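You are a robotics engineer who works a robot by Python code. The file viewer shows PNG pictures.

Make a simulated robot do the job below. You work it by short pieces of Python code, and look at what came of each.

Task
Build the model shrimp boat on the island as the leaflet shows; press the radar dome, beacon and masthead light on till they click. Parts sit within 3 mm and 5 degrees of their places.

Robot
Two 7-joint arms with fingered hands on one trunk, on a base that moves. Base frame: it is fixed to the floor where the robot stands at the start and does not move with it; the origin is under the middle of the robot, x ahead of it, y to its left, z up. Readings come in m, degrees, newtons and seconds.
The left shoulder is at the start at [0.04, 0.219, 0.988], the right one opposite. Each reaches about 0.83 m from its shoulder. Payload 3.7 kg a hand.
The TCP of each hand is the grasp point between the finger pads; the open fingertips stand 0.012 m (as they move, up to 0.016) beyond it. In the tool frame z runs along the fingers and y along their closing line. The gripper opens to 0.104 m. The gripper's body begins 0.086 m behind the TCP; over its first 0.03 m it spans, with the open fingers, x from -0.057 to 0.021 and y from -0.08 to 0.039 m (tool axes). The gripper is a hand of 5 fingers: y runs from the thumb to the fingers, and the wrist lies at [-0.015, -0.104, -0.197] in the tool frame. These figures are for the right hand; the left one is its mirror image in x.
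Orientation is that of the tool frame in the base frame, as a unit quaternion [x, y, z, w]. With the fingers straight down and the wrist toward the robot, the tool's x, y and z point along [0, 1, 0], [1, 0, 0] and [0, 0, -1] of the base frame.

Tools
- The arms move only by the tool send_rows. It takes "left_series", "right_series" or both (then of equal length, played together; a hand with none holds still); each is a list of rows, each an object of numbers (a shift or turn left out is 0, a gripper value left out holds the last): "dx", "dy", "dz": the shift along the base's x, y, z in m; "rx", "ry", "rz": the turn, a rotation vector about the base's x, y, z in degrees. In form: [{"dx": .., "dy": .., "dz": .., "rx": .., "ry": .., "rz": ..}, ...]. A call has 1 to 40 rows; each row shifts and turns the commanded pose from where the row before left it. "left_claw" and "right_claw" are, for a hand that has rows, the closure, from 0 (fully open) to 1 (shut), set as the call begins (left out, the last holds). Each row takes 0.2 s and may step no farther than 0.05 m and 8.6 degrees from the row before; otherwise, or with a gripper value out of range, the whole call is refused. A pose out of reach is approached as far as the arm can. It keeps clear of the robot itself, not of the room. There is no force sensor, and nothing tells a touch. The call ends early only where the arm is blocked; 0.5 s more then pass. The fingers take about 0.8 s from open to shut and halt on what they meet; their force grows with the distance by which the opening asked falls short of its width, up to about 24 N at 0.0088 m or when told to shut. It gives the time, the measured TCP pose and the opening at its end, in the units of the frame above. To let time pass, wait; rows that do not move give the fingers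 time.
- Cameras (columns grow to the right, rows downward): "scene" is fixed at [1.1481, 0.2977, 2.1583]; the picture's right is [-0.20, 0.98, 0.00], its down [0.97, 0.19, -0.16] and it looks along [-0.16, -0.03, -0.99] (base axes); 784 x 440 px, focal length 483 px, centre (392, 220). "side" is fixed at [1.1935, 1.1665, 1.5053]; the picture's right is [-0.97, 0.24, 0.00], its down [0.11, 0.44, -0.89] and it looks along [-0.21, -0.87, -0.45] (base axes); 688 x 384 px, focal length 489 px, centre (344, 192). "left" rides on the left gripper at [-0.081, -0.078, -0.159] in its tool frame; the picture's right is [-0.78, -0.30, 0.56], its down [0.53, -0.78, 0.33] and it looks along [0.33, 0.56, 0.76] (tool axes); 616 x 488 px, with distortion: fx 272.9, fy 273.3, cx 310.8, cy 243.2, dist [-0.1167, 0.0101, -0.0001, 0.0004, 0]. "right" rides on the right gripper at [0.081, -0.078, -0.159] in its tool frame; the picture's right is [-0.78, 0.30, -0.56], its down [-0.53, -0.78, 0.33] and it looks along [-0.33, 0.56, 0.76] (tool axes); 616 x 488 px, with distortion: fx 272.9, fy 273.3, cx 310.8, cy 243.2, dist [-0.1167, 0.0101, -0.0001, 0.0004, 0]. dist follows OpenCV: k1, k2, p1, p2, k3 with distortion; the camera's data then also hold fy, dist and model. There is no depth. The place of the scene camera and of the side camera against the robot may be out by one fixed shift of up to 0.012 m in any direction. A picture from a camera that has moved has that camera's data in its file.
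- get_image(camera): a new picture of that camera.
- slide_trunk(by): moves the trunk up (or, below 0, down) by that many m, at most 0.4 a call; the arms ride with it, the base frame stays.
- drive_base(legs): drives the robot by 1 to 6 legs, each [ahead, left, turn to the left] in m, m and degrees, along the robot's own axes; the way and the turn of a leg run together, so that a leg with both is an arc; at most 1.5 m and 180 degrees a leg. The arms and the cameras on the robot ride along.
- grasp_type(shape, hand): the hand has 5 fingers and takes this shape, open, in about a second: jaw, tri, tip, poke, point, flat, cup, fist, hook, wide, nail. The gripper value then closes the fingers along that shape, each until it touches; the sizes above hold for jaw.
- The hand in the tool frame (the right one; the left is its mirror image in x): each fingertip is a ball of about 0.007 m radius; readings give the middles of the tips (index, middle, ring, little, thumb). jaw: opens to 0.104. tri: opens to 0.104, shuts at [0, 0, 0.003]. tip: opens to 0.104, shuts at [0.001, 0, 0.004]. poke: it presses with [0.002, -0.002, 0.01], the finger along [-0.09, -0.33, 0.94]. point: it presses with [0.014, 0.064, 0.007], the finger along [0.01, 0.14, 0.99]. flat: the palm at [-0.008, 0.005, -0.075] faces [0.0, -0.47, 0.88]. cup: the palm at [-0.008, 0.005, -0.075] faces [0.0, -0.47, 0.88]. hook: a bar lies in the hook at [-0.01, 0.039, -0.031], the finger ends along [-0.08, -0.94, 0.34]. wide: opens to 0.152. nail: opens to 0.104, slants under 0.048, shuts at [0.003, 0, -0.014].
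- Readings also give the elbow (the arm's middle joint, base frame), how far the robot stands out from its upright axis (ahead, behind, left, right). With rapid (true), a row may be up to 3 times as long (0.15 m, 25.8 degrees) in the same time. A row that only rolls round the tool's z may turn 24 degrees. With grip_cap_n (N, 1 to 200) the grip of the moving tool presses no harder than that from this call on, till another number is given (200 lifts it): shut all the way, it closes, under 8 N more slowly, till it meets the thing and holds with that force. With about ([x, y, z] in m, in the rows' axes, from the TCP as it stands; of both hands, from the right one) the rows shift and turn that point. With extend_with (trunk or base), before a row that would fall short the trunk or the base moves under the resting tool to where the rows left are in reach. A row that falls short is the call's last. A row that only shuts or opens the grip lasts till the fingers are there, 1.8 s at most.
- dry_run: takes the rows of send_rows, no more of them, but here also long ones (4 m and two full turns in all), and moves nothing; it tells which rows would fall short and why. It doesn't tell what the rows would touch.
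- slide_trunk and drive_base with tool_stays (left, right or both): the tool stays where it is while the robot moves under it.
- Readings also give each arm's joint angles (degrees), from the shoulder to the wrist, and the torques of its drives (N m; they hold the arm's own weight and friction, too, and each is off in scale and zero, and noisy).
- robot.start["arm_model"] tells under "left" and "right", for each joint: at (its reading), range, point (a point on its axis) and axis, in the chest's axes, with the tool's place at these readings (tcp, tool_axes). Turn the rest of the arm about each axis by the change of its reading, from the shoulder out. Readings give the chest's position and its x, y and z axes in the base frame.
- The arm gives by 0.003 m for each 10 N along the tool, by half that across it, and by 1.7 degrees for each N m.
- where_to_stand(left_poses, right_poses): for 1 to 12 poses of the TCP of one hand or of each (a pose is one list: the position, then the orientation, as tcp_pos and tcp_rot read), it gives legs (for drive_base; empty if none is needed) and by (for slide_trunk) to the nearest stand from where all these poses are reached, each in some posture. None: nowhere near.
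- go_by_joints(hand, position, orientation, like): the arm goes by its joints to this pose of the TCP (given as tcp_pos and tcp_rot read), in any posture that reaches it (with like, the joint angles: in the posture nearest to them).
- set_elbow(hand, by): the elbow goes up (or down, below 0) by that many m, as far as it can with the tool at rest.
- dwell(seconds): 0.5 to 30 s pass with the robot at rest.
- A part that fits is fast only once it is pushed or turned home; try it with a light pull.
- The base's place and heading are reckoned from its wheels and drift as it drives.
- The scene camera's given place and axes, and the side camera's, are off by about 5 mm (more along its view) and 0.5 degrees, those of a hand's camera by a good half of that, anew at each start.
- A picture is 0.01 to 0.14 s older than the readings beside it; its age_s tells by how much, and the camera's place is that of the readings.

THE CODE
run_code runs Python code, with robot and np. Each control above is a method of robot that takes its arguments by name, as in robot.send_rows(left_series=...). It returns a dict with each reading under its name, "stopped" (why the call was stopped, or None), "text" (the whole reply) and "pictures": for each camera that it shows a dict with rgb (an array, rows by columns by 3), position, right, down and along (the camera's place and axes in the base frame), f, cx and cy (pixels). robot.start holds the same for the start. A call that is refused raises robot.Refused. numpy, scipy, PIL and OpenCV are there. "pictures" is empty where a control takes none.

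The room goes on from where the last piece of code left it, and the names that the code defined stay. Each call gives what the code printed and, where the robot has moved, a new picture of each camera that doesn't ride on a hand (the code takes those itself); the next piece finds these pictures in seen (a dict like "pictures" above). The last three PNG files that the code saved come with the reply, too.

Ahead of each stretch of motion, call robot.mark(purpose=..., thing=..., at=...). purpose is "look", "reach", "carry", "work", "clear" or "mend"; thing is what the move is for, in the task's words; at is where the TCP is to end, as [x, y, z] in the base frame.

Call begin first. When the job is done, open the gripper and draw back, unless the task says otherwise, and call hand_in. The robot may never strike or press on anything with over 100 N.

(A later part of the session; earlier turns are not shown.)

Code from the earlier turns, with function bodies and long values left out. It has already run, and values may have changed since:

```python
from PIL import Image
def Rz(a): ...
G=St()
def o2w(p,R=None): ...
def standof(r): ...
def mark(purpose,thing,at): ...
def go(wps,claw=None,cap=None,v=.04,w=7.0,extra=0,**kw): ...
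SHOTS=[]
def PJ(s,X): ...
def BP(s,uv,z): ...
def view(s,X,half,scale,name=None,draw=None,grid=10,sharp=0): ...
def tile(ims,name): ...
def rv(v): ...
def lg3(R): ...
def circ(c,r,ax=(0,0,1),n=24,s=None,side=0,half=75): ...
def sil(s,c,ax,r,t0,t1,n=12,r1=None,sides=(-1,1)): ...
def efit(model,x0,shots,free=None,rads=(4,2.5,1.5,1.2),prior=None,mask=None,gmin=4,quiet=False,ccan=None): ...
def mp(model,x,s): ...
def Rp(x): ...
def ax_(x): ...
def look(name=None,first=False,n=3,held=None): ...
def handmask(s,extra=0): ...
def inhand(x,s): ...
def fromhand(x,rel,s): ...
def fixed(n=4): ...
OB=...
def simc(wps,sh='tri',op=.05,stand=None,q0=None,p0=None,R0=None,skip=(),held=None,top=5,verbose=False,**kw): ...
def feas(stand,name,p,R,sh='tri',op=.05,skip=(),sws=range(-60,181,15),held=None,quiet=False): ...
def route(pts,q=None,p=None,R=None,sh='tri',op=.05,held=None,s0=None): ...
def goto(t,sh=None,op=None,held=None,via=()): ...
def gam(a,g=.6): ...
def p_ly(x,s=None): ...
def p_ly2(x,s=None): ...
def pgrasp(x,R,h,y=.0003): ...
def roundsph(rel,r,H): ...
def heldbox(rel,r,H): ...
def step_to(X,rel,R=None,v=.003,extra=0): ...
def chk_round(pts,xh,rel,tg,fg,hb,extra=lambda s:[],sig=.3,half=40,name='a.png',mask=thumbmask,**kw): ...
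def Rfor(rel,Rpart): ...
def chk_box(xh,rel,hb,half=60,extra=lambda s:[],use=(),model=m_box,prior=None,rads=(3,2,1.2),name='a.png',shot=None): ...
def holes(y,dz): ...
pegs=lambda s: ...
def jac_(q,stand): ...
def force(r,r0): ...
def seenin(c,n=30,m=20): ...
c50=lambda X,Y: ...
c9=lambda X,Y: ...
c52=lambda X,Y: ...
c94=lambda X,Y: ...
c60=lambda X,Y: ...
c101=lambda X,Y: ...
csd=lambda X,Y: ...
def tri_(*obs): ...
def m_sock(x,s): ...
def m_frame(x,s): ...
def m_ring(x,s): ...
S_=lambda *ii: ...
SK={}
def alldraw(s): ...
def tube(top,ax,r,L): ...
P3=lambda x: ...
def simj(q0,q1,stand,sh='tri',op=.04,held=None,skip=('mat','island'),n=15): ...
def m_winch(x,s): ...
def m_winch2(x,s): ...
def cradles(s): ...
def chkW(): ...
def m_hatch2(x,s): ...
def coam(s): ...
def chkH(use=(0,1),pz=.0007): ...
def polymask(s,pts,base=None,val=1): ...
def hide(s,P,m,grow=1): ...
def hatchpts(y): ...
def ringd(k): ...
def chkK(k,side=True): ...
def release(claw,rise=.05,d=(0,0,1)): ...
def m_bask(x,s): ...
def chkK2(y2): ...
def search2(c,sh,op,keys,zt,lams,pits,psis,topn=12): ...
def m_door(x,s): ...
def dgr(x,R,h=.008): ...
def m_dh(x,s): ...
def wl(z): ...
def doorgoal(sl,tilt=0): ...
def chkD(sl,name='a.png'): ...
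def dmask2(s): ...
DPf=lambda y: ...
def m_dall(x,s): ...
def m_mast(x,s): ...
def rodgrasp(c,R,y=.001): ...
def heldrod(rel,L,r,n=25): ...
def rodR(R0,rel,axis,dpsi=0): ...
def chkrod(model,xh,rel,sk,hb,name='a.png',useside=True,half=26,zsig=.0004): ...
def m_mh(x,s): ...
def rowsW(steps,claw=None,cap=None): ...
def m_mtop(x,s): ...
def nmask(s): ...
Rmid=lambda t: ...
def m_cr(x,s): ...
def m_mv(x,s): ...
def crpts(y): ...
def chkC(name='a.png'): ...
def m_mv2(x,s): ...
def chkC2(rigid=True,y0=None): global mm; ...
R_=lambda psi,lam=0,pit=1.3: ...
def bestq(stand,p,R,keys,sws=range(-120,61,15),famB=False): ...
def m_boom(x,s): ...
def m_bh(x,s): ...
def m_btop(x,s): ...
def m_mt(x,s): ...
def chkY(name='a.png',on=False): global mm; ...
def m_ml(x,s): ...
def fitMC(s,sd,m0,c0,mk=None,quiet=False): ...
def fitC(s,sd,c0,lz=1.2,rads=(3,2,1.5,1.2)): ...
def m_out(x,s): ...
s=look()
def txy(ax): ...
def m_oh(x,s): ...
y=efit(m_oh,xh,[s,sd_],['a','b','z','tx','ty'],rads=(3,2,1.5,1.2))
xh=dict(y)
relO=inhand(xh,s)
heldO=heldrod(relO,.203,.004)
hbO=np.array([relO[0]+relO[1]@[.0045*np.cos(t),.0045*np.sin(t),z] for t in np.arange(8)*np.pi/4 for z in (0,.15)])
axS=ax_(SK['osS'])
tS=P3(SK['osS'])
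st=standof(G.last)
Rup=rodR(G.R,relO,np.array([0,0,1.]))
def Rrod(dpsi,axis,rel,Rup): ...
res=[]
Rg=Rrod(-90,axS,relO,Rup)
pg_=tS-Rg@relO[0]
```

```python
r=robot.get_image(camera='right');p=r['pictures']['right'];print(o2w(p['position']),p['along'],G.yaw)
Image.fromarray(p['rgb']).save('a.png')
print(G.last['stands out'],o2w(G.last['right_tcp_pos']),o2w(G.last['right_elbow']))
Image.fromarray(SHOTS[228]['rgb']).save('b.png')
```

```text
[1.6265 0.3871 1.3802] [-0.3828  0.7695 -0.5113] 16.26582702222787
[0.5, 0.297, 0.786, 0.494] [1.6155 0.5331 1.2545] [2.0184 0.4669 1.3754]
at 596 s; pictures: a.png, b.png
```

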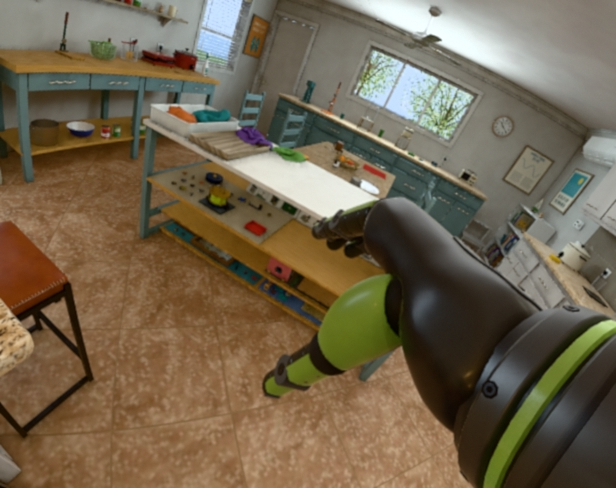

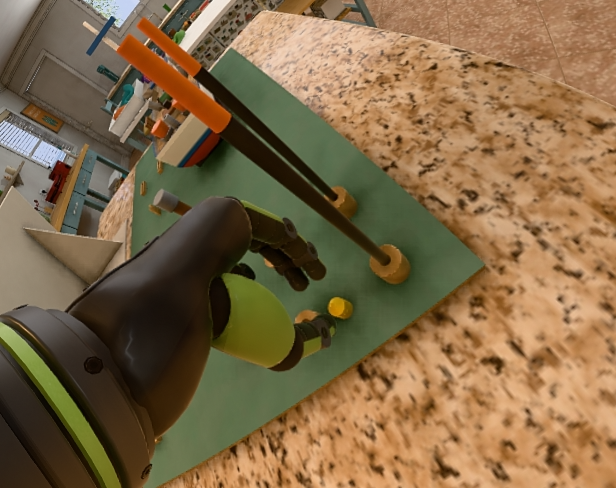

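```python
Q=np.array([[a,b,z] for a in(2.1,2.4) for b in(-.4,0,.4) for z in(0,.7,1.4)]);sc=[]
for k in SHOTS:
    if 'dist' not in k: continue
    c=(Q-k['C'])@k['Rc'].T;ok=(c[:,2]>.1)&(np.abs(c[:,0]/c[:,2])<1.15)&(np.abs(c[:,1]/c[:,2])<.9);u=PJ(k,Q);ok&=~((u[:,0]<300)&(u[:,1]>200));sc.append((int(ok.sum()),k['id']))
print(sorted(sc)[::-1][:8])
ids=[i for _,i in sorted(sc)[::-1][:2]]
tile([view(SHOTS[i],(308,244),(308,244),1.2,draw=[Q[((Q-SHOTS[i]['C'])@SHOTS[i]['Rc'].T)[:,2]>.3]],grid=0) for i in ids],'a.png')
```

```text
[(13, 51), (13, 48), (13, 0), (12, 53), (12, 50), (12, 49), (11, 55), (11, 54)]
crop 51 u=X/1.2+-0.5 v=Y/1.2+-0.5 (739, 585)
crop 48 u=X/1.2+-0.5 v=Y/1.2+-0.5 (739, 585)
at 596 s; pictures: a.png
```

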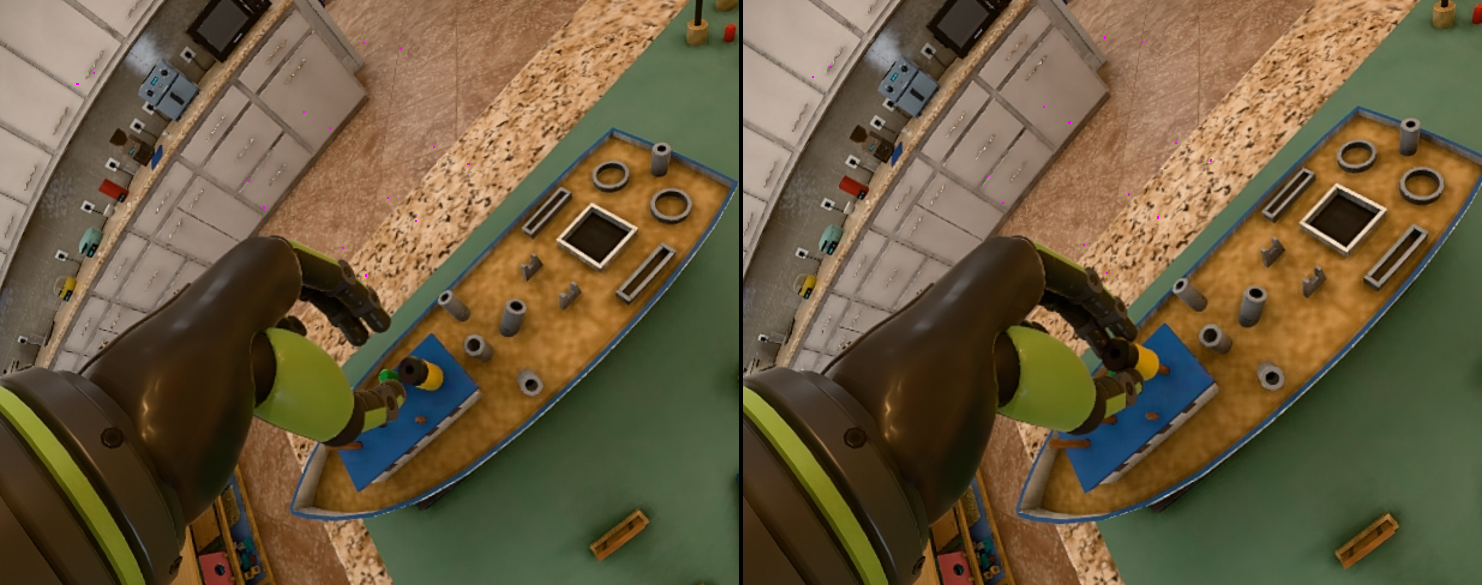

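```python
M5=(1.82,-.10,92,1.225)
R1=Rrod(-15,np.array([0,0,1.]),relO,Rup);p1=np.array([1.07,-.27,1.08])-R1@relO[0]
wp=[(G.p+[0.003,0.005,.03],rv(lg3(R1@G.R.T)*.25)@G.R),(p1,R1)]
q,_,_=simc(wp,op=.002,held=heldO,skip=('mat','island'),v=.025,w=4)
route([M5[:3]],q=q,p=p1,R=R1,op=.002,held=heldO)
go(wp,v=.025,w=4)
def fitO(xh,rel,side=False,rads=(3,2,1.5,1.2),model=None,hb=None):
    s=look(held=hbO if hb is None else hb);y0=fromhand(xh,rel,s);y0['yaw']=0;shs=[s]+([fixed(5)[1]] if side else [])
    y=efit(model or m_oh,y0,shs,['a','b','z','tx','ty'],rads=rads,prior=dict(z=.0006));print('in hand',np.round(inhand(y,s)[0]*1e3,1),'was',np.round(rel[0]*1e3,1));return y,s,shs
y,s,shs=fitO(xh,relO,True);print(G.last['left_fingertips'])
gam(view(s,(345,300),(80,40),6,draw=[mp(m_oh,y,s)]),.8).save('a.png')
```

```text
rows 6 margin [ 22.  66.  97.  52.  68.  52. 108.] dmax 0.458 end q [142.  43.  46.  91. -96. -63. -64.] sw -66 | h_out2/held@0 28.9 out1/middle@0 47.6 boom/held@0 50.6 h_mast/held@0 51.8 boomcap/held@0 57.8
[ -0.219  -0.078 -19.634] base centre to st1 0.269 | arm ('boomcap', 'held') 88 hand ends [ 1.11 -0.23  1.24]
t 598.7 stop None tcp [ 1.0738 -0.2653  1.2365] [-153.54   10.54    1.78] err [1.  1.4 0.1] w 0.0002 J [141.5, 43.0, 45.7, 91.7, -96.2, -63.1, -64.8] sw -66 d 0.454 leaf 0.585 stand [  1.699   0.098 111.634   1.226]
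shot 249 {'g': 687, 'd': 0} med 0.09 sd [0.13 0.13 0.12] TCP [ 1.0741 -0.2666  1.2357] [-153.38   10.47    1.79] vs cmd [ 1.32  0.16 -0.67] [-0.13 -0.17 -0.  ]
fit n [34, 68] med 0.33 a=1071.8(0.2) b=-271.3(0.4) z=1079.5(0.6) tx=9.21°(1.03) ty=-2.13°(0.27)
in hand [-25.3  -0.7 154.3] was [-26.3  -1.2 154.2]
[[-0.0095, 0.0011, 0.0028], [0.0085, 0.0051, 0.0034], [0.0254, -0.0054, -0.0635], [0.0363, -0.0056, -0.0689], [0.0003, -0.0023, 0.0026]]
crop 249 u=X/6+264.5 v=Y/6+259.5 (960, 480)
at 599 s; pictures: scene, side, a.png
```

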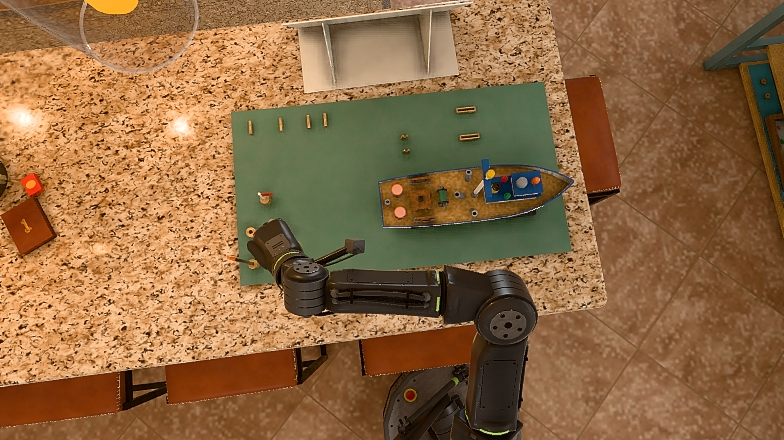

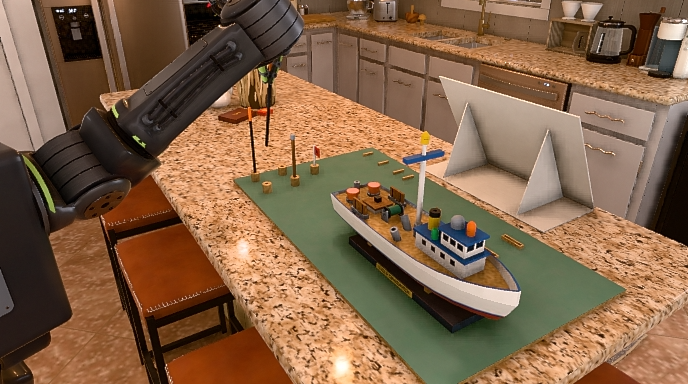

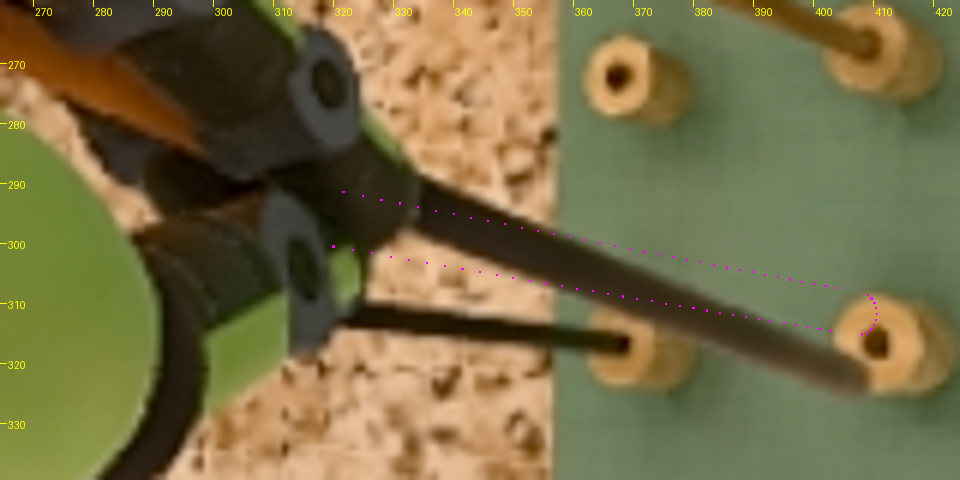

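```python
sd_=shs[1]
b_=gam(view(sd_,(268,115),(22,40),9),1);b_.save('b.png')
ft=tri_((s,(406,322)),(sd_,(267.5,145.5)));gp=G.p+G.R@[0,.006,.004];ax=(gp-ft)/np.linalg.norm(gp-ft)
ya=dict(xh,a=ft[0],b=ft[1],z=ft[2],**txy(ax))
def m_oh2(x,s):
    ax=ax_(x);c=P3(x)
    if 'dist' in s: return sil(s,c,ax,x['r'],.008,.125,34)+[circ(c,x['r'],ax,20,s,1,70)]
    return sil(s,c,ax,x['r'],.004,.07,20)+[circ(c,x['r'],ax,14,s,1,55)]
y=efit(m_oh2,ya,[s,sd_],['a','b','z','tx','ty'],rads=(3,2,1.5,1.2))
a_=gam(view(s,(335,295),(90,50),6,draw=[mp(m_out,y,s),mp(m_oh2,y,s)]),.6);b_=gam(view(sd_,P3(y)+[0,0,.06],(20,40),7,draw=[mp(m_oh,y,sd_)]),1);tile([a_,b_],'a.png');rel=inhand(y,s);print(rel)
for t in (.14,.152,.17,.2035): print(t,np.round((rel[0]+rel[1][:,2]*t)*1e3,1))
```

```text
crop side* u=X/9+245.5 v=Y/9+74.5 (396, 720)
[ 1.0815 -0.2731  1.0792] [np.float64(1.5), np.float64(0.7)]
fit n [78, 47] med 0.19 a=1083.2(0.2) b=-273.7(0.4) z=1078.8(0.8) tx=0.79°(1.36) ty=-7.69°(0.47)
crop 249 u=X/6+244.5 v=Y/6+244.5 (1080, 600)
crop side* u=X/7+243.5 v=Y/7+80.5 (280, 560)
(array([-0.0182, -0.0098,  0.156 ]), array([[ 0.4668, -0.8744,  0.1325],
       [-0.8809, -0.4465,  0.1568],
       [-0.0779, -0.1898, -0.9787]]))
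0.14 [ 0.4 12.1 19. ]
0.152 [ 2.  14.   7.2]
0.17 [  4.4  16.8 -10.4]
0.2035 [  8.8  22.1 -43.2]
at 599 s; pictures: b.png, a.png
```

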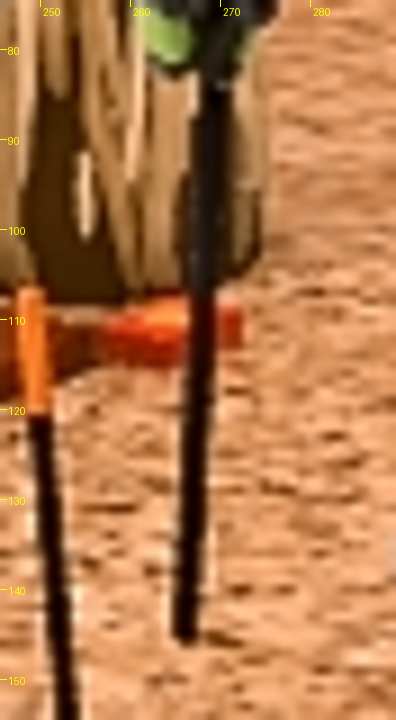

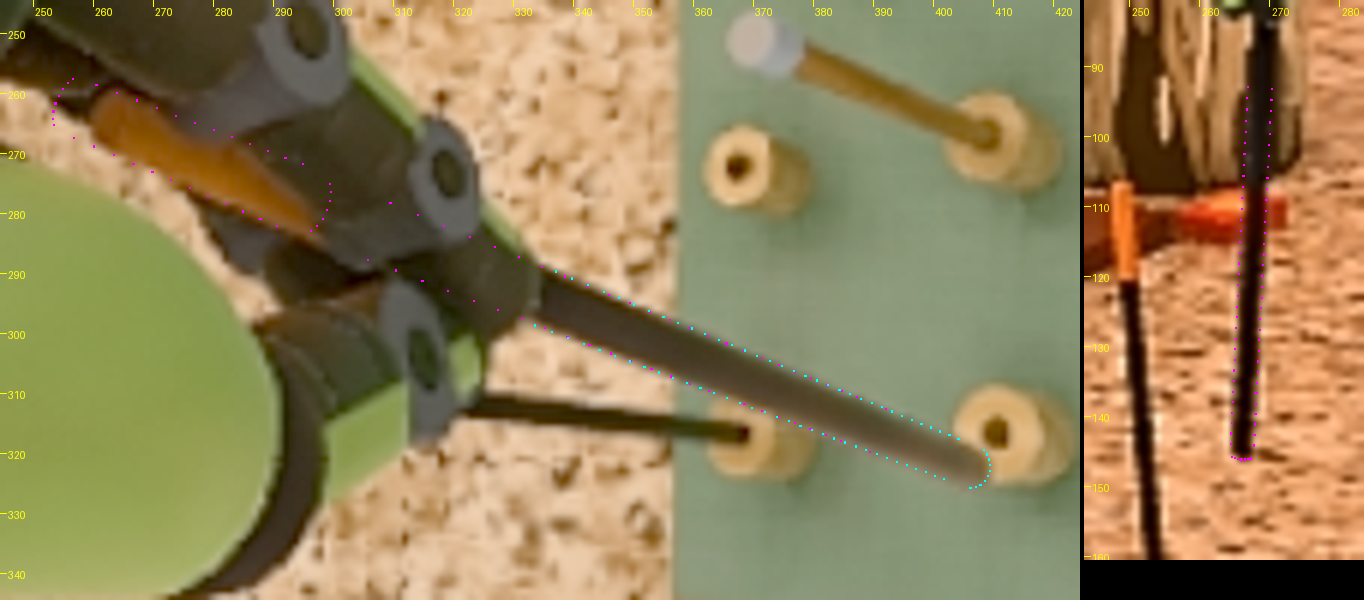

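```python
def m_oh3(x,s):
    ax=ax_(x);c=P3(x)
    if 'dist' in s: return sil(s,c,ax,x['r'],.008,.12,34)+[circ(c,x['r'],ax,20,s,1,70),circ(c+ax*.2035,.0031,ax,14,s,-1,45)]+sil(s,c,ax,.0038,.174,.2,8,r1=.0032,sides=(SIDE,))
    return sil(s,c,ax,x['r'],.004,VIS,26)+[circ(c,x['r'],ax,14,s,1,55)]
VIS=.1
tp=None;best=None
for SIDE in (1,-1):
    d=np.ravel(BP(s,np.array([[264.,264.5]]),1.0))-s['C'];d/=np.linalg.norm(d);ts=np.linspace(.1,.2,1001);Pp=s['C']+ts[:,None]*d;i=np.abs(np.linalg.norm(Pp-P3(y),axis=1)-.2035).argmin();ax=(Pp[i]-P3(y))/.2035
    yy=efit(m_oh3,dict(y,**txy(ax/np.linalg.norm(ax))),[s,sd_],['a','b','z','tx','ty'],rads=(2,1.5,1.2));print(SIDE,PJ(s,m_oh3(yy,s)[-1][0])[[0,-1]])
    if best is None or PJ(s,m_oh3(yy,s)[-1][0])[0,1]>best[0]: best=(PJ(s,m_oh3(yy,s)[-1][0])[0,1],SIDE,yy)
_,SIDE,y=best
a_=gam(view(s,(335,295),(90,50),6,draw=[mp(m_oh3,y,s)]),.6);b_=gam(view(sd_,P3(y)+[0,0,.06],(20,40),7,draw=[mp(m_oh3,y,sd_)]),1);tile([a_,b_],'a.png');rel=inhand(y,s);print(rel)
for t in (.14,.152,.17,.2035): print(t,np.round((rel[0]+rel[1][:,2]*t)*1e3,1))
```

```text
fit n [89, 59] med 0.19 a=1083.2(0.1) b=-274.0(0.4) z=1078.3(0.7) tx=-1.06°(0.23) ty=-6.99°(0.10)
1 [[298.1043 273.2546]
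 [268.6805 261.7014]]
fit n [92, 59] med 0.21 a=1083.2(0.2) b=-274.0(0.4) z=1078.4(0.7) tx=-1.10°(0.24) ty=-7.00°(0.09)
-1 [[293.9943 283.5162]
 [264.7789 271.0917]]
crop 249 u=X/6+244.5 v=Y/6+244.5 (1080, 600)
crop side* u=X/7+243.5 v=Y/7+80.5 (280, 560)
(array([-0.018 , -0.0097,  0.1564]), array([[ 0.4635, -0.8794,  0.1091],
       [-0.8836, -0.4494,  0.1315],
       [-0.0666, -0.1574, -0.9853]]))
0.14 [-2.7  8.7 18.4]
0.152 [-1.4 10.3  6.6]
0.17 [  0.5  12.7 -11.1]
0.2035 [  4.2  17.1 -44.1]
at 599 s; pictures: a.png
```

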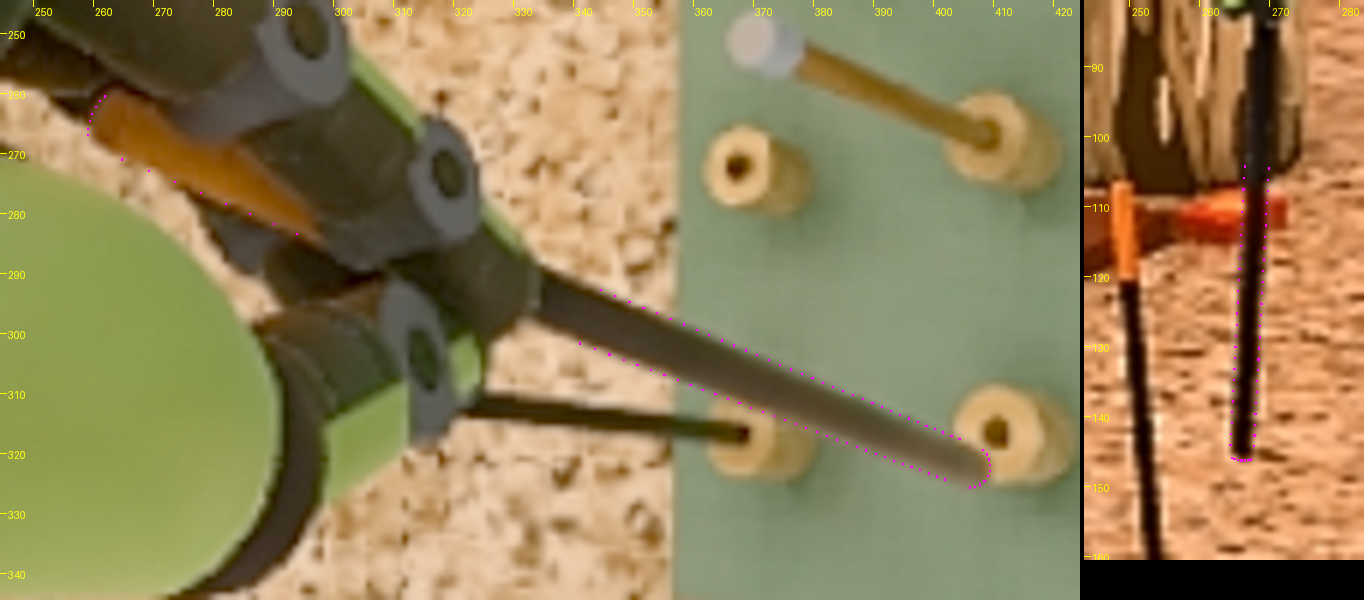

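```python
xh=dict(y);relO=inhand(xh,s);heldO=heldrod(relO,.203,.004);hbO=np.array([relO[0]+relO[1]@[.0045*np.cos(t),.0045*np.sin(t),z] for t in np.arange(8)*np.pi/4 for z in (0,.15)])
r=goto(M5[:3],held=heldO)
s=look(first=True,held=hbO);print(standof(G.last),G.last['left_fingertips'])
y,s,shs=fitO(xh,relO,True,model=m_oh3)
a_=gam(view(s,(335,295),(90,50),6,draw=[mp(m_oh3,y,s)]),.6);b_=gam(view(shs[1],P3(y)+[0,0,.06],(20,40),7,draw=[mp(m_oh3,y,shs[1])]),1);tile([a_,b_],'a.png')
```

```text
[ -0.219  -0.078 -19.641] base centre to st1 0.269 | arm ('boomcap', 'held') 96 hand ends [ 1.11 -0.23  1.24]
drive t 601.1 None 
t 601.1 stop None tcp [ 1.1052 -0.2308  1.236 ] [-172.91   10.39    1.82] err [0. 0. 0.] w 0.0002 J [141.7, 43.1, 45.6, 91.6, -96.2, -63.1, -64.7] sw -66 d 0.454 leaf 0.633 stand [ 1.819 -0.095 92.241  1.225]
shot 250 {'g': 598, 'd': 0} med 0.08 sd [0.09 0.16 0.13] TCP [ 1.1104 -0.2352  1.2361] [-172.78   10.37    1.84] vs cmd [4.46 0.43 0.12] [0.02 0.02 0.13]
(np.float64(1.8237109881428637), np.float64(-0.0981489296021886), 92.32207829171075, np.float64(1.2251)) [[-0.0095, 0.0011, 0.0028], [0.0085, 0.0051, 0.0034], [0.0253, -0.0051, -0.0632], [0.0363, -0.0056, -0.0689], [0.0003, -0.0023, 0.0026]]
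shot 251 {'g': 610, 'd': 4} med 0.06 sd [0.08 0.13 0.12] TCP [ 1.1104 -0.2352  1.2361] [-172.78   10.37    1.83] vs cmd [0.   0.01 0.03] [ 0. -0.  0.]
fit n [86, 59] med 0.20 a=1116.5(0.2) b=-244.4(0.3) z=1079.8(0.6) tx=-3.52°(0.17) ty=-5.97°(0.14)
in hand [-18.3  -9.8 155.4] was [-18.   -9.7 156.4]
crop 251 u=X/6+244.5 v=Y/6+244.5 (1080, 600)
crop side* u=X/7+234.5 v=Y/7+86.5 (280, 560)
at 601 s; pictures: scene, side, a.png
```

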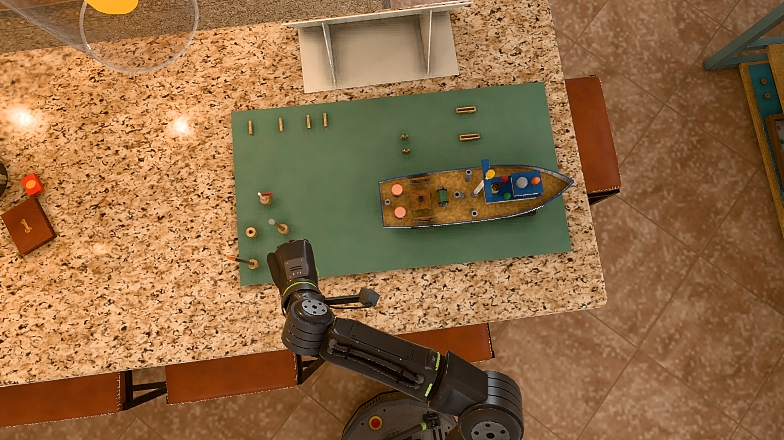

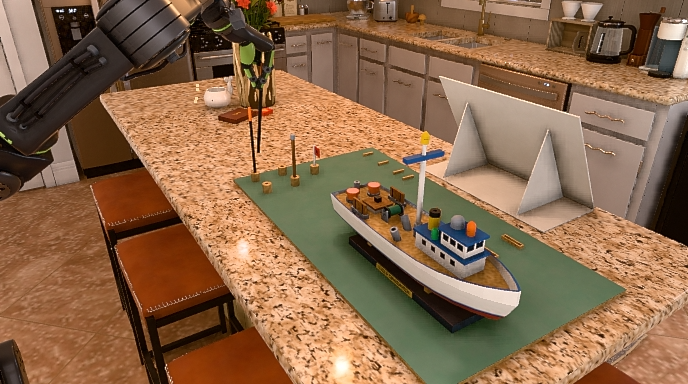

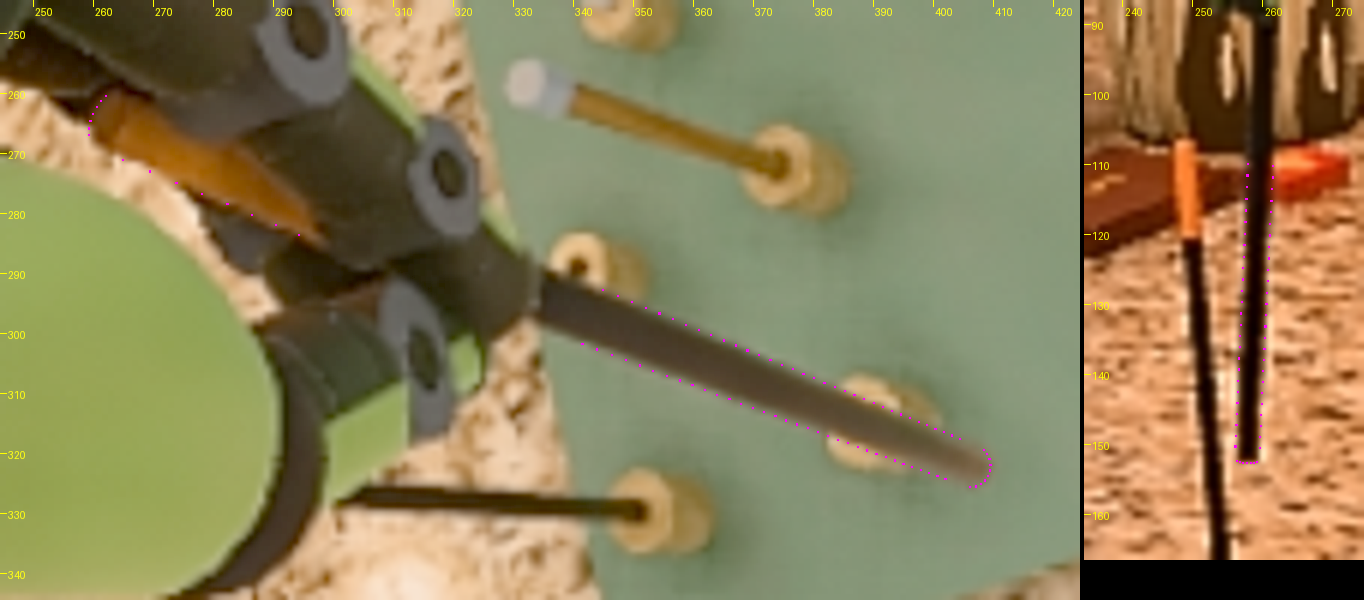

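```python
xh=dict(y);relO=inhand(xh,s);heldO=heldrod(relO,.203,.004);st=standof(G.last)
Rup=rodR(G.R,relO,np.array([0,0,1.]));psi0=np.degrees(np.arctan2(Rup[1,1],Rup[0,1]))%360;print(psi0)
for psi in (120,135,150):
    Rg=Rrod(psi-psi0,axS,relO,Rup);pg_=tS-Rg@relO[0]
    Rm_=rv(lg3(Rg@G.R.T)*.55)@G.R
    wp=[(np.array([1.09,-.02,1.085])-Rm_@relO[0],Rm_),(pg_+axS*.035+[0.004,-.015,0],Rg),(pg_+axS*.010,Rg)]
    q,_,_=simc(wp,op=.002,held=heldO,skip=('mat','island'),v=.03,w=5)
    simc([(pg_-axS*.022,Rg)],op=.055,q0=q,p0=pg_+axS*.01,R0=Rg,skip=('mat','island'))
```

```text
187.55813494526987
rows 17 margin [30. 38. 62. 32. 69. 45. 49.] dmax 0.447 end q [ 126.   20.   85.  103.  -59.  -68. -123.] sw -59 | os1/held@16 10.0 hull/held@16 25.1 cabin/held@16 34.4 ms/held@16 45.1 mast/held@16 47.2
rows 1 margin [ 46.  46.  59.  42. 109.  48.  46.] dmax 0.417 end q [ 124.   23.   88.  102.  -55.  -67. -126.] sw -58 | cross/middle@0 34.0 mast/middle@0 69.3 yellow/middle@0 70.3 funnel/middle@0 109.5 whroof/index@0 117.2
rows 15 margin [30. 35. 62. 30. 69. 52. 62.] dmax 0.446 end q [ 118.   15.   85.  108.  -51.  -62. -110.] sw -67 | os1/held@14 10.0 hull/held@14 25.1 cabin/held@14 34.4 ms/held@14 45.1 mast/held@14 47.2
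rows 1 margin [ 55.  40.  59.  37. 118.  54.  59.] dmax 0.396 end q [ 115.   17.   88.  107.  -46.  -61. -113.] sw -67 | cross/middle@0 31.0 yellow/middle@0 64.5 mast/middle@0 66.0 funnel/index@0 109.1 whroof/index@0 117.2
rows 15 margin [30. 31. 64. 29. 69. 53. 79.] dmax 0.447 end q [109.  10.  83. 110. -48. -53. -93.] sw -77 | os1/held@14 10.0 hull/held@14 25.1 cabin/held@14 34.4 ms/held@14 45.1 mast/held@14 47.2
rows 1 margin [ 64.  35.  60.  35. 122.  62.  77.] dmax 0.387 end q [106.  12.  87. 109. -42. -53. -95.] sw -78 | cross/middle@0 29.7 yellow/middle@0 61.2 mast/middle@0 63.6 funnel/index@0 108.3 whroof/index@0 118.5
at 601 s; pictures: none, as the robot has not moved
```

```python
RgO=Rrod(135-psi0,axS,relO,Rup);pgO=tS-RgO@relO[0]
Rm_=rv(lg3(RgO@G.R.T)*.55)@G.R
wp=[(np.array([1.09,-.02,1.085])-Rm_@relO[0],Rm_),(pgO+axS*.035+[0.004,-.015,0],RgO),(pgO+axS*.010,RgO)]
mark('carry','outrigger',pgO-axS*.021)
go(wp,v=.03,w=5);r00=G.last
def chkrod2(model,xh,rel,sk,hb,name='a.png',half=24,both=True,rads=(3,2,1.5,1.2),top=.15):
    s=look(held=hb);sc,sd=fixed(6);y0=fromhand(xh,rel,s);y0['yaw']=0
    y=efit(model,y0,[s],['a','b','z','tx','ty'],rads=rads,prior=dict(a=.003,b=.003,z=.0004,tx=.02,ty=.02))
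    y2=efit(model,y,[s,sd],['a','b','z','tx','ty'],rads=(1.5,1.2),prior=dict(a=.003,b=.003,z=.002,tx=.02,ty=.02)) if both else y
    RP_=np.array([P3(y)+Rp(y)@[(xh['r']+.0003)*np.cos(t),(xh['r']+.0003)*np.sin(t),z] for t in np.arange(8)*np.pi/4 for z in (0,top)])
    f=efit(m_sock,SK[sk],[s],['a','b'],rads=(1.5,1.2),mask={s['id']:hide(s,RP_,handmask(s))},prior=dict(a=.001,b=.001))
    Rs=Rp(SK[sk]);print('in hand',np.round(inhand(y,s)[0]*1e3,1),'was',np.round(rel[0]*1e3,1))
    for nm,k in (('rigid',y0),('hand ',y),('both ',y2)): print(nm,'foot vs socket: map',np.round(Rs.T@(P3(k)-P3(SK[sk]))*1e3,2),'seen',np.round(Rs.T@(P3(k)-P3(f))*1e3,2),'tilt',np.round(np.degrees(Rs.T@ax_(k))[:2],2))
    a_=gam(view(s,P3(SK[sk]),half,int(390/half),draw=[mp(model,y2,s),mp(m_sock,SK[sk],s)]),.7)
    b_=gam(view(sd,P3(SK[sk])+ax_(SK[sk])*.012,(15,22),17,draw=[mp(model,y2,sd),mp(m_sock,SK[sk],sd)]),.9)
    tile([a_,b_],name);return y,y2,s,sd
y,y2,s,sd_=chkrod2(m_oh3,xh,relO,'osS',hbO)
```

```text
t 604.5 stop None tcp [1.0873 0.1372 1.1941] [130.77  22.56  22.27] err [ 0.4  2.9 -0.4] w 0.0002 J [118.0, 14.2, 84.1, 108.4, -51.0, -61.9, -110.0] sw -67 d 0.390 leaf 0.637 stand [ 1.824 -0.098 92.323  1.225]
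shot 252 {'g': 195, 'd': 14} med 0.22 sd [0.08 0.09 0.13] TCP [1.0841 0.1383 1.1941] [130.81  22.53  22.16] vs cmd [-2.86  3.93 -0.38] [-0.03 -0.29  0.06]
fit n [91] med 0.21 a=1020.1(1.4) b=146.0(0.1) z=1046.7(1.4) tx=-0.36°(0.06) ty=19.17°(0.68)
fit n [90, 34] med 0.22 a=1020.7(0.4) b=146.0(0.1) z=1046.5(0.4) tx=-0.31°(0.07) ty=18.98°(0.25)
fit n [31] med 0.17 a=1019.3(0.2) b=142.8(0.1)
in hand [-19.1 -11.5 159.3] was [-18.3  -9.8 155.4]
rigid foot vs socket: map [-1.73  3.78  8.54] seen [-1.9   3.76  8.47] tilt [-0.29  0.05]
hand  foot vs socket: map [-0.67  3.21  4.36] seen [-0.84  3.2   4.29] tilt [-2.83  0.35]
both  foot vs socket: map [-0.04  3.3   4.39] seen [-0.21  3.28  4.33] tilt [-3.02  0.3 ]
crop 252 u=X/16+384.5 v=Y/16+302.5 (768, 768)
crop side* u=X/17+375.5 v=Y/17+201.5 (510, 748)
at 604 s; pictures: scene, side, a.png
```

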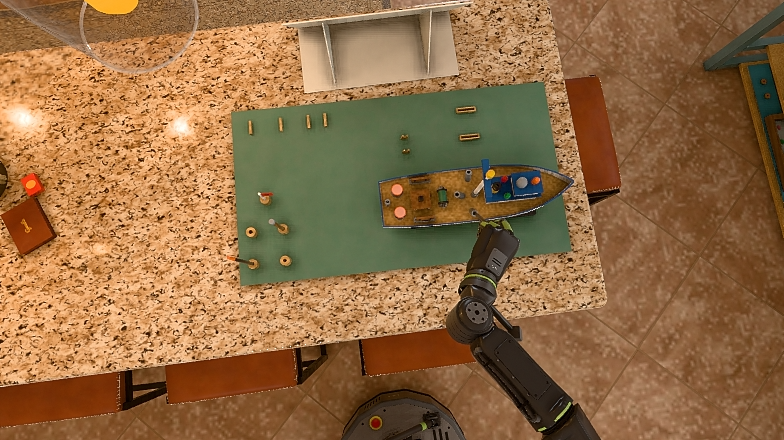

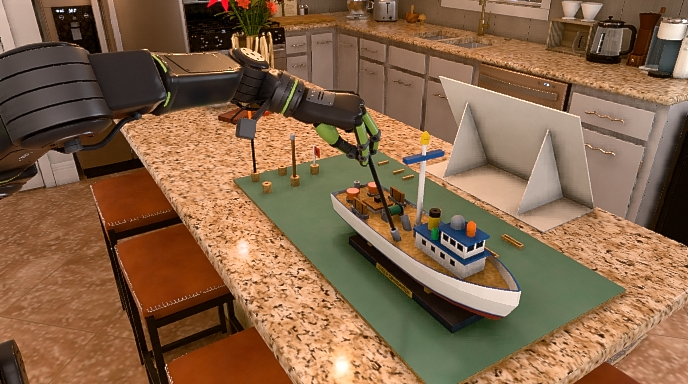

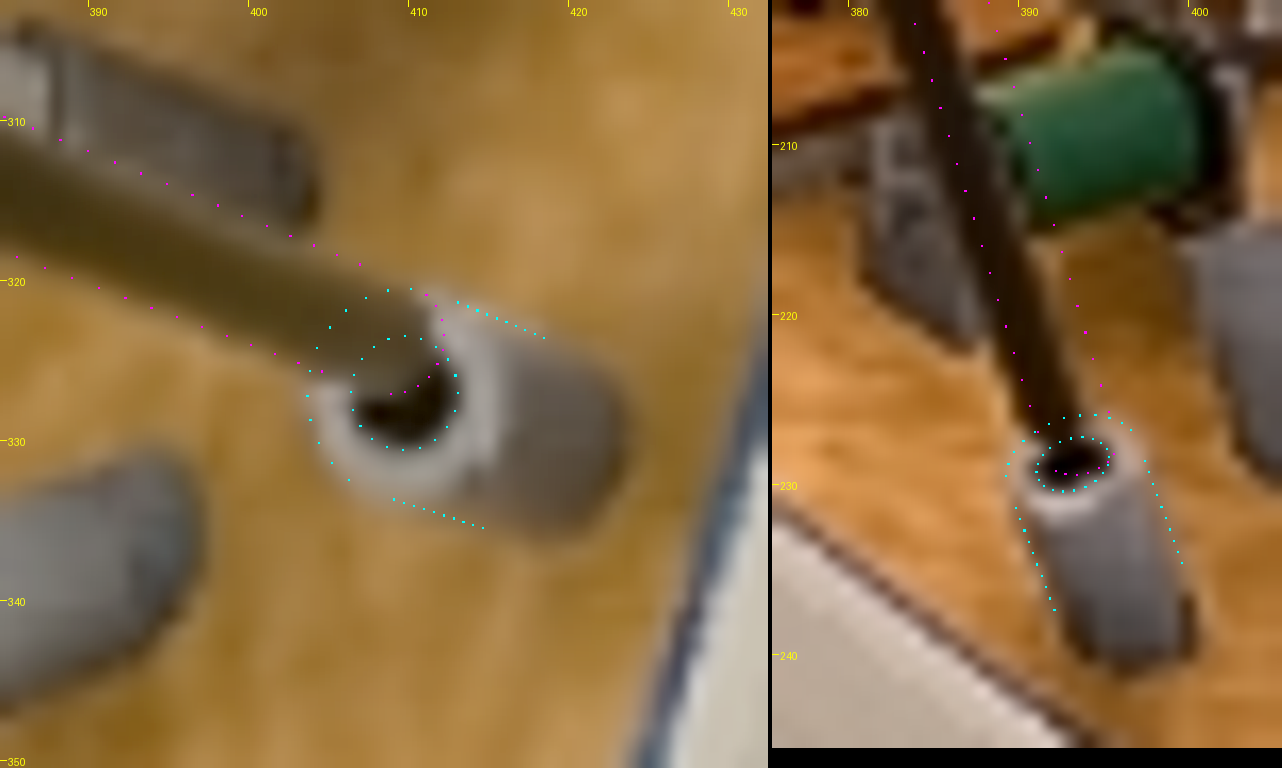

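```python
import inspect
s=look(held=hbO);sc,sd=fixed(8);y0=fromhand(xh,relO,s);y0['yaw']=0
print(y0)
a_=gam(view(s,P3(y0)+ax_(y0)*.03,(110,110),3.5,draw=[mp(m_oh3,y0,s),mp(m_sock,SK['osS'],s)]),.7)
b_=gam(view(sd,P3(y0)+ax_(y0)*.06,(30,55),7,draw=[mp(m_oh3,y0,sd),mp(m_sock,SK['osS'],sd)]),.9)
c_=gam(view(sc,P3(y0)+ax_(y0)*.04,(30,55),7,draw=[mp(m_oh3,y0,sc),mp(m_sock,SK['osS'],sc)]),.9)
tile([a_,b_,c_],'a.png')
a_=gam(view(s,P3(y0),(30,30),13,),.7)
a2=gam(view(s,P3(y0),(30,30),13,draw=[mp(m_oh3,y0,s),mp(m_sock,SK['osS'],s)]),.7)
tile([a_,a2],'b.png')
```

```text
shot 253 {'g': 248, 'd': 15} med 0.10 sd [0.09 0.11 0.11] TCP [1.0841 0.1383 1.1941] [130.81  22.53  22.17] vs cmd [-0.01 -0.04 -0.02] [ 0.01  0.   -0.01]
{'a': np.float64(1.0206528977384641), 'b': np.float64(0.14650661822122224), 'z': np.float64(1.0509540466915546), 'tx': np.float64(-0.0007614176347571059), 'ty': np.float64(0.37898264059883424), 'r': 0.0039, 'r2': 0.003929437423990502, 't0': 0.035, 'L': 0.20392806940190839, 'hc': 0.03479057551294107, 'r1': 0.0037227242630983905, 'r3': 0.0030502701135383045, 'yaw': 0}
crop 253 u=X/3.5+283.5 v=Y/3.5+206.5 (770, 770)
crop side* u=X/7+354.5 v=Y/7+145.5 (420, 770)
crop scene* u=X/7+449.5 v=Y/7+160.5 (420, 770)
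crop 253 u=X/13+375.5 v=Y/13+291.5 (780, 780)
crop 253 u=X/13+375.5 v=Y/13+291.5 (780, 780)
at 604 s; pictures: a.png, b.png
```

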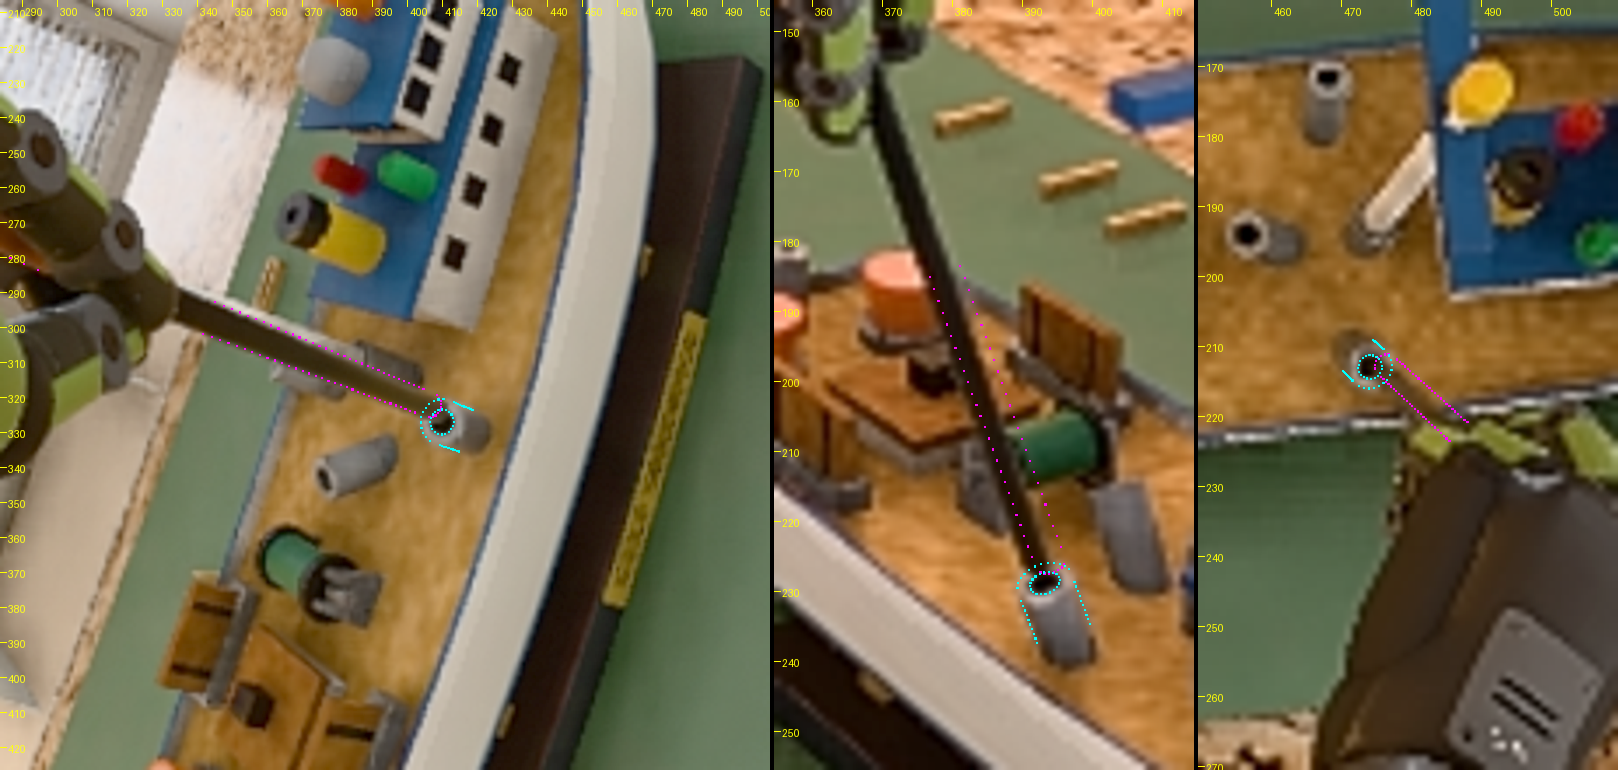

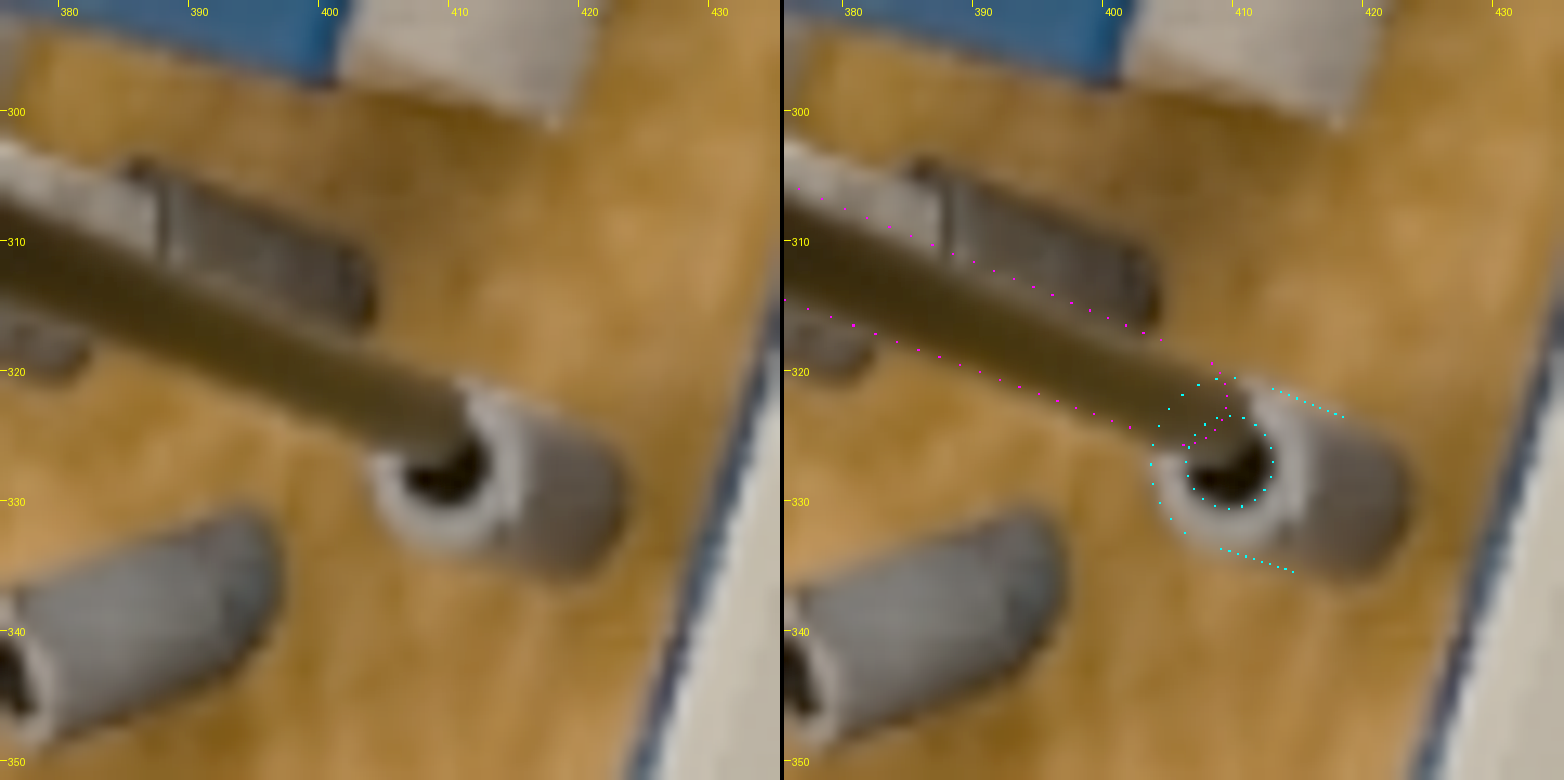

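```python
def m_oh4(x,s):
    ax=ax_(x);c=P3(x)
    if 'dist' in s: return sil(s,c,ax,x['r'],.008,.115,34)+[circ(c,x['r'],ax,24,s,1,80)]
    if s['id'].startswith('side'): return sil(s,c,ax,x['r'],.006,.135,36)
    return sil(s,c,ax,x['r'],.008,.055,12)
Rs=Rp(SK['osS'])
res=[]
for da,dz in ((0,0),(.002,0),(.0035,0),(.0035,-.003),(.002,-.003)):
    x=dict(y0);x['a']+=da;x['z']+=dz
    y=efit(m_oh4,x,[s,sd,sc],['a','b','z','tx','ty'],rads=(2,1.5,1.2,1.2),prior=dict(a=.01,b=.01,z=.01,tx=.1,ty=.1))
    print(np.round(Rs.T@(P3(y)-P3(SK['osS']))*1e3,2),np.round(np.degrees(Rs.T@ax_(y))[:2],2),np.round(inhand(y,s)[0]*1e3,1));res.append(y)
y=res[2]
a_=gam(view(s,P3(y)+ax_(y)*.04,(60,60),6.5,draw=[mp(m_oh4,y,s),mp(m_sock,SK['osS'],s)]),.7)
b_=gam(view(sd,P3(y)+ax_(y)*.06,(22,45),9,draw=[mp(m_oh4,y,sd),mp(m_sock,SK['osS'],sd)]),.9)
c_=gam(view(sc,P3(y)+ax_(y)*.02,(15,25),14,draw=[mp(m_oh4,y,sc),mp(m_sock,SK['osS'],sc)]),.9)
tile([a_,b_,c_],'a.png')
```

```text
fit n [78, 72, 24] med 0.22 a=1023.5(0.6) b=145.8(0.2) z=1050.0(0.8) tx=-0.37°(0.11) ty=21.26°(0.23)
[1.27 3.07 8.71] [-0.74  0.36] [-19.9 -12.4 154.7]
fit n [78, 72, 24] med 0.22 a=1023.6(0.6) b=145.7(0.2) z=1050.1(0.7) tx=-0.41°(0.12) ty=21.26°(0.23)
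[1.32 2.99 8.84] [-0.74  0.4 ] [-19.8 -12.5 154.6]
fit n [78, 72, 24] med 0.23 a=1023.7(0.6) b=145.8(0.2) z=1050.2(0.8) tx=-0.38°(0.12) ty=21.23°(0.24)
[1.37 3.04 8.93] [-0.77  0.37] [-19.9 -12.5 154.5]
fit n [78, 72, 24] med 0.23 a=1023.5(0.6) b=145.7(0.2) z=1050.0(0.7) tx=-0.41°(0.12) ty=21.28°(0.23)
[1.27 3.   8.72] [-0.72  0.4 ] [-19.8 -12.5 154.7]
fit n [78, 72, 24] med 0.23 a=1023.7(0.6) b=145.8(0.2) z=1050.1(0.8) tx=-0.38°(0.12) ty=21.24°(0.24)
[1.36 3.04 8.9 ] [-0.76  0.37] [-19.9 -12.5 154.5]
crop 253 u=X/6.5+330.5 v=Y/6.5+255.5 (780, 780)
crop side* u=X/9+360.5 v=Y/9+156.5 (396, 810)
crop scene* u=X/14+462.5 v=Y/14+189.5 (420, 700)
at 604 s; pictures: a.png
```

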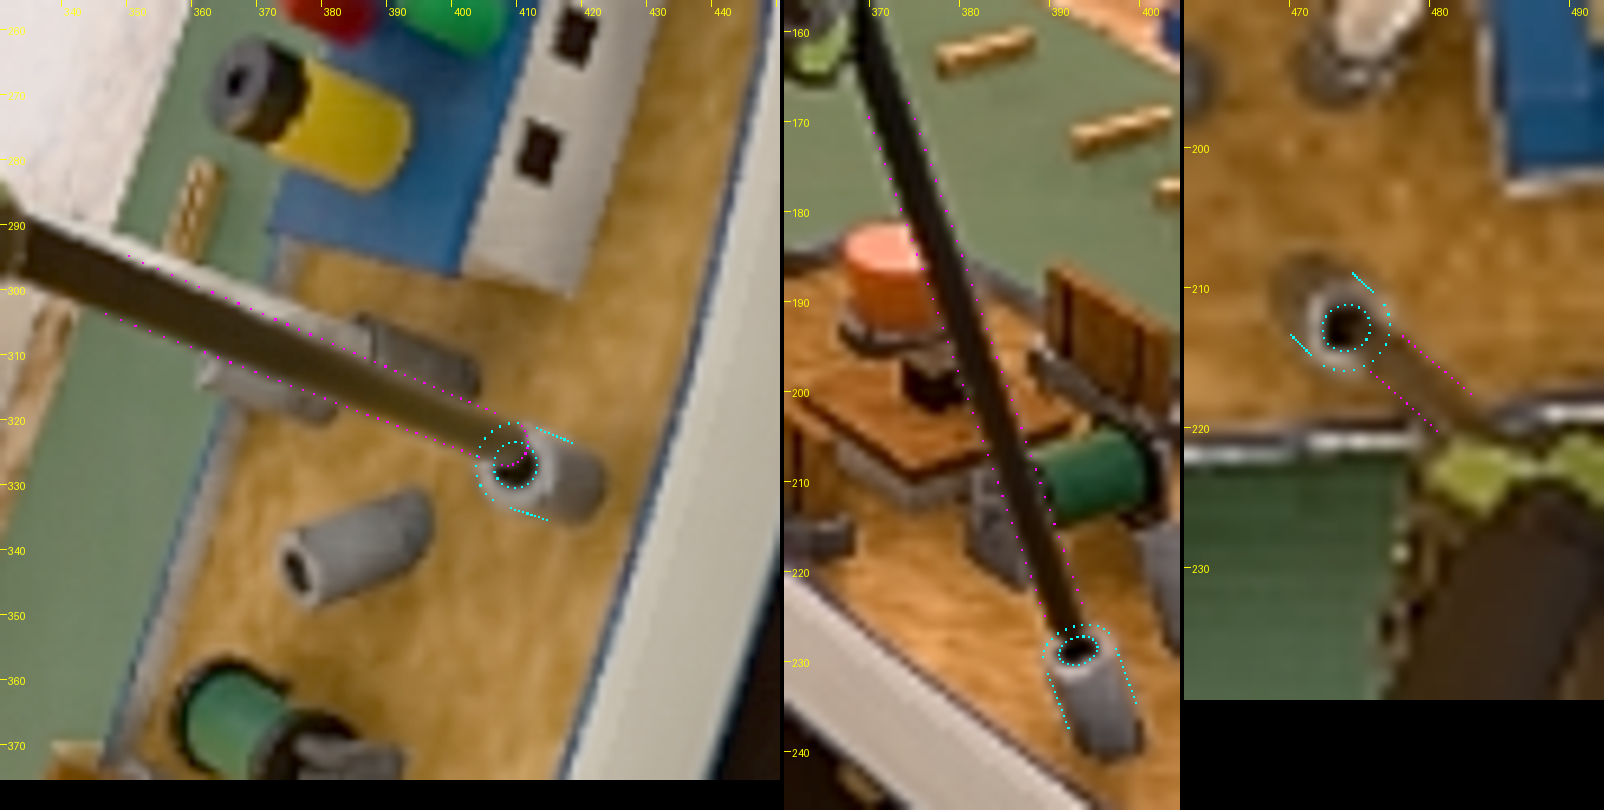

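```python
y=res[1];relO=inhand(y,s);xh=dict(y);hbO=heldrod(relO,.15,.0043) if False else hbO
print(relO)
```

```text
(array([-0.0198, -0.0125,  0.1546]), array([[-0.6912, -0.7147,  0.1065],
       [-0.7017,  0.6991,  0.1371],
       [-0.1724,  0.0201, -0.9848]]))
at 604 s; pictures: none, as the robot has not moved
```

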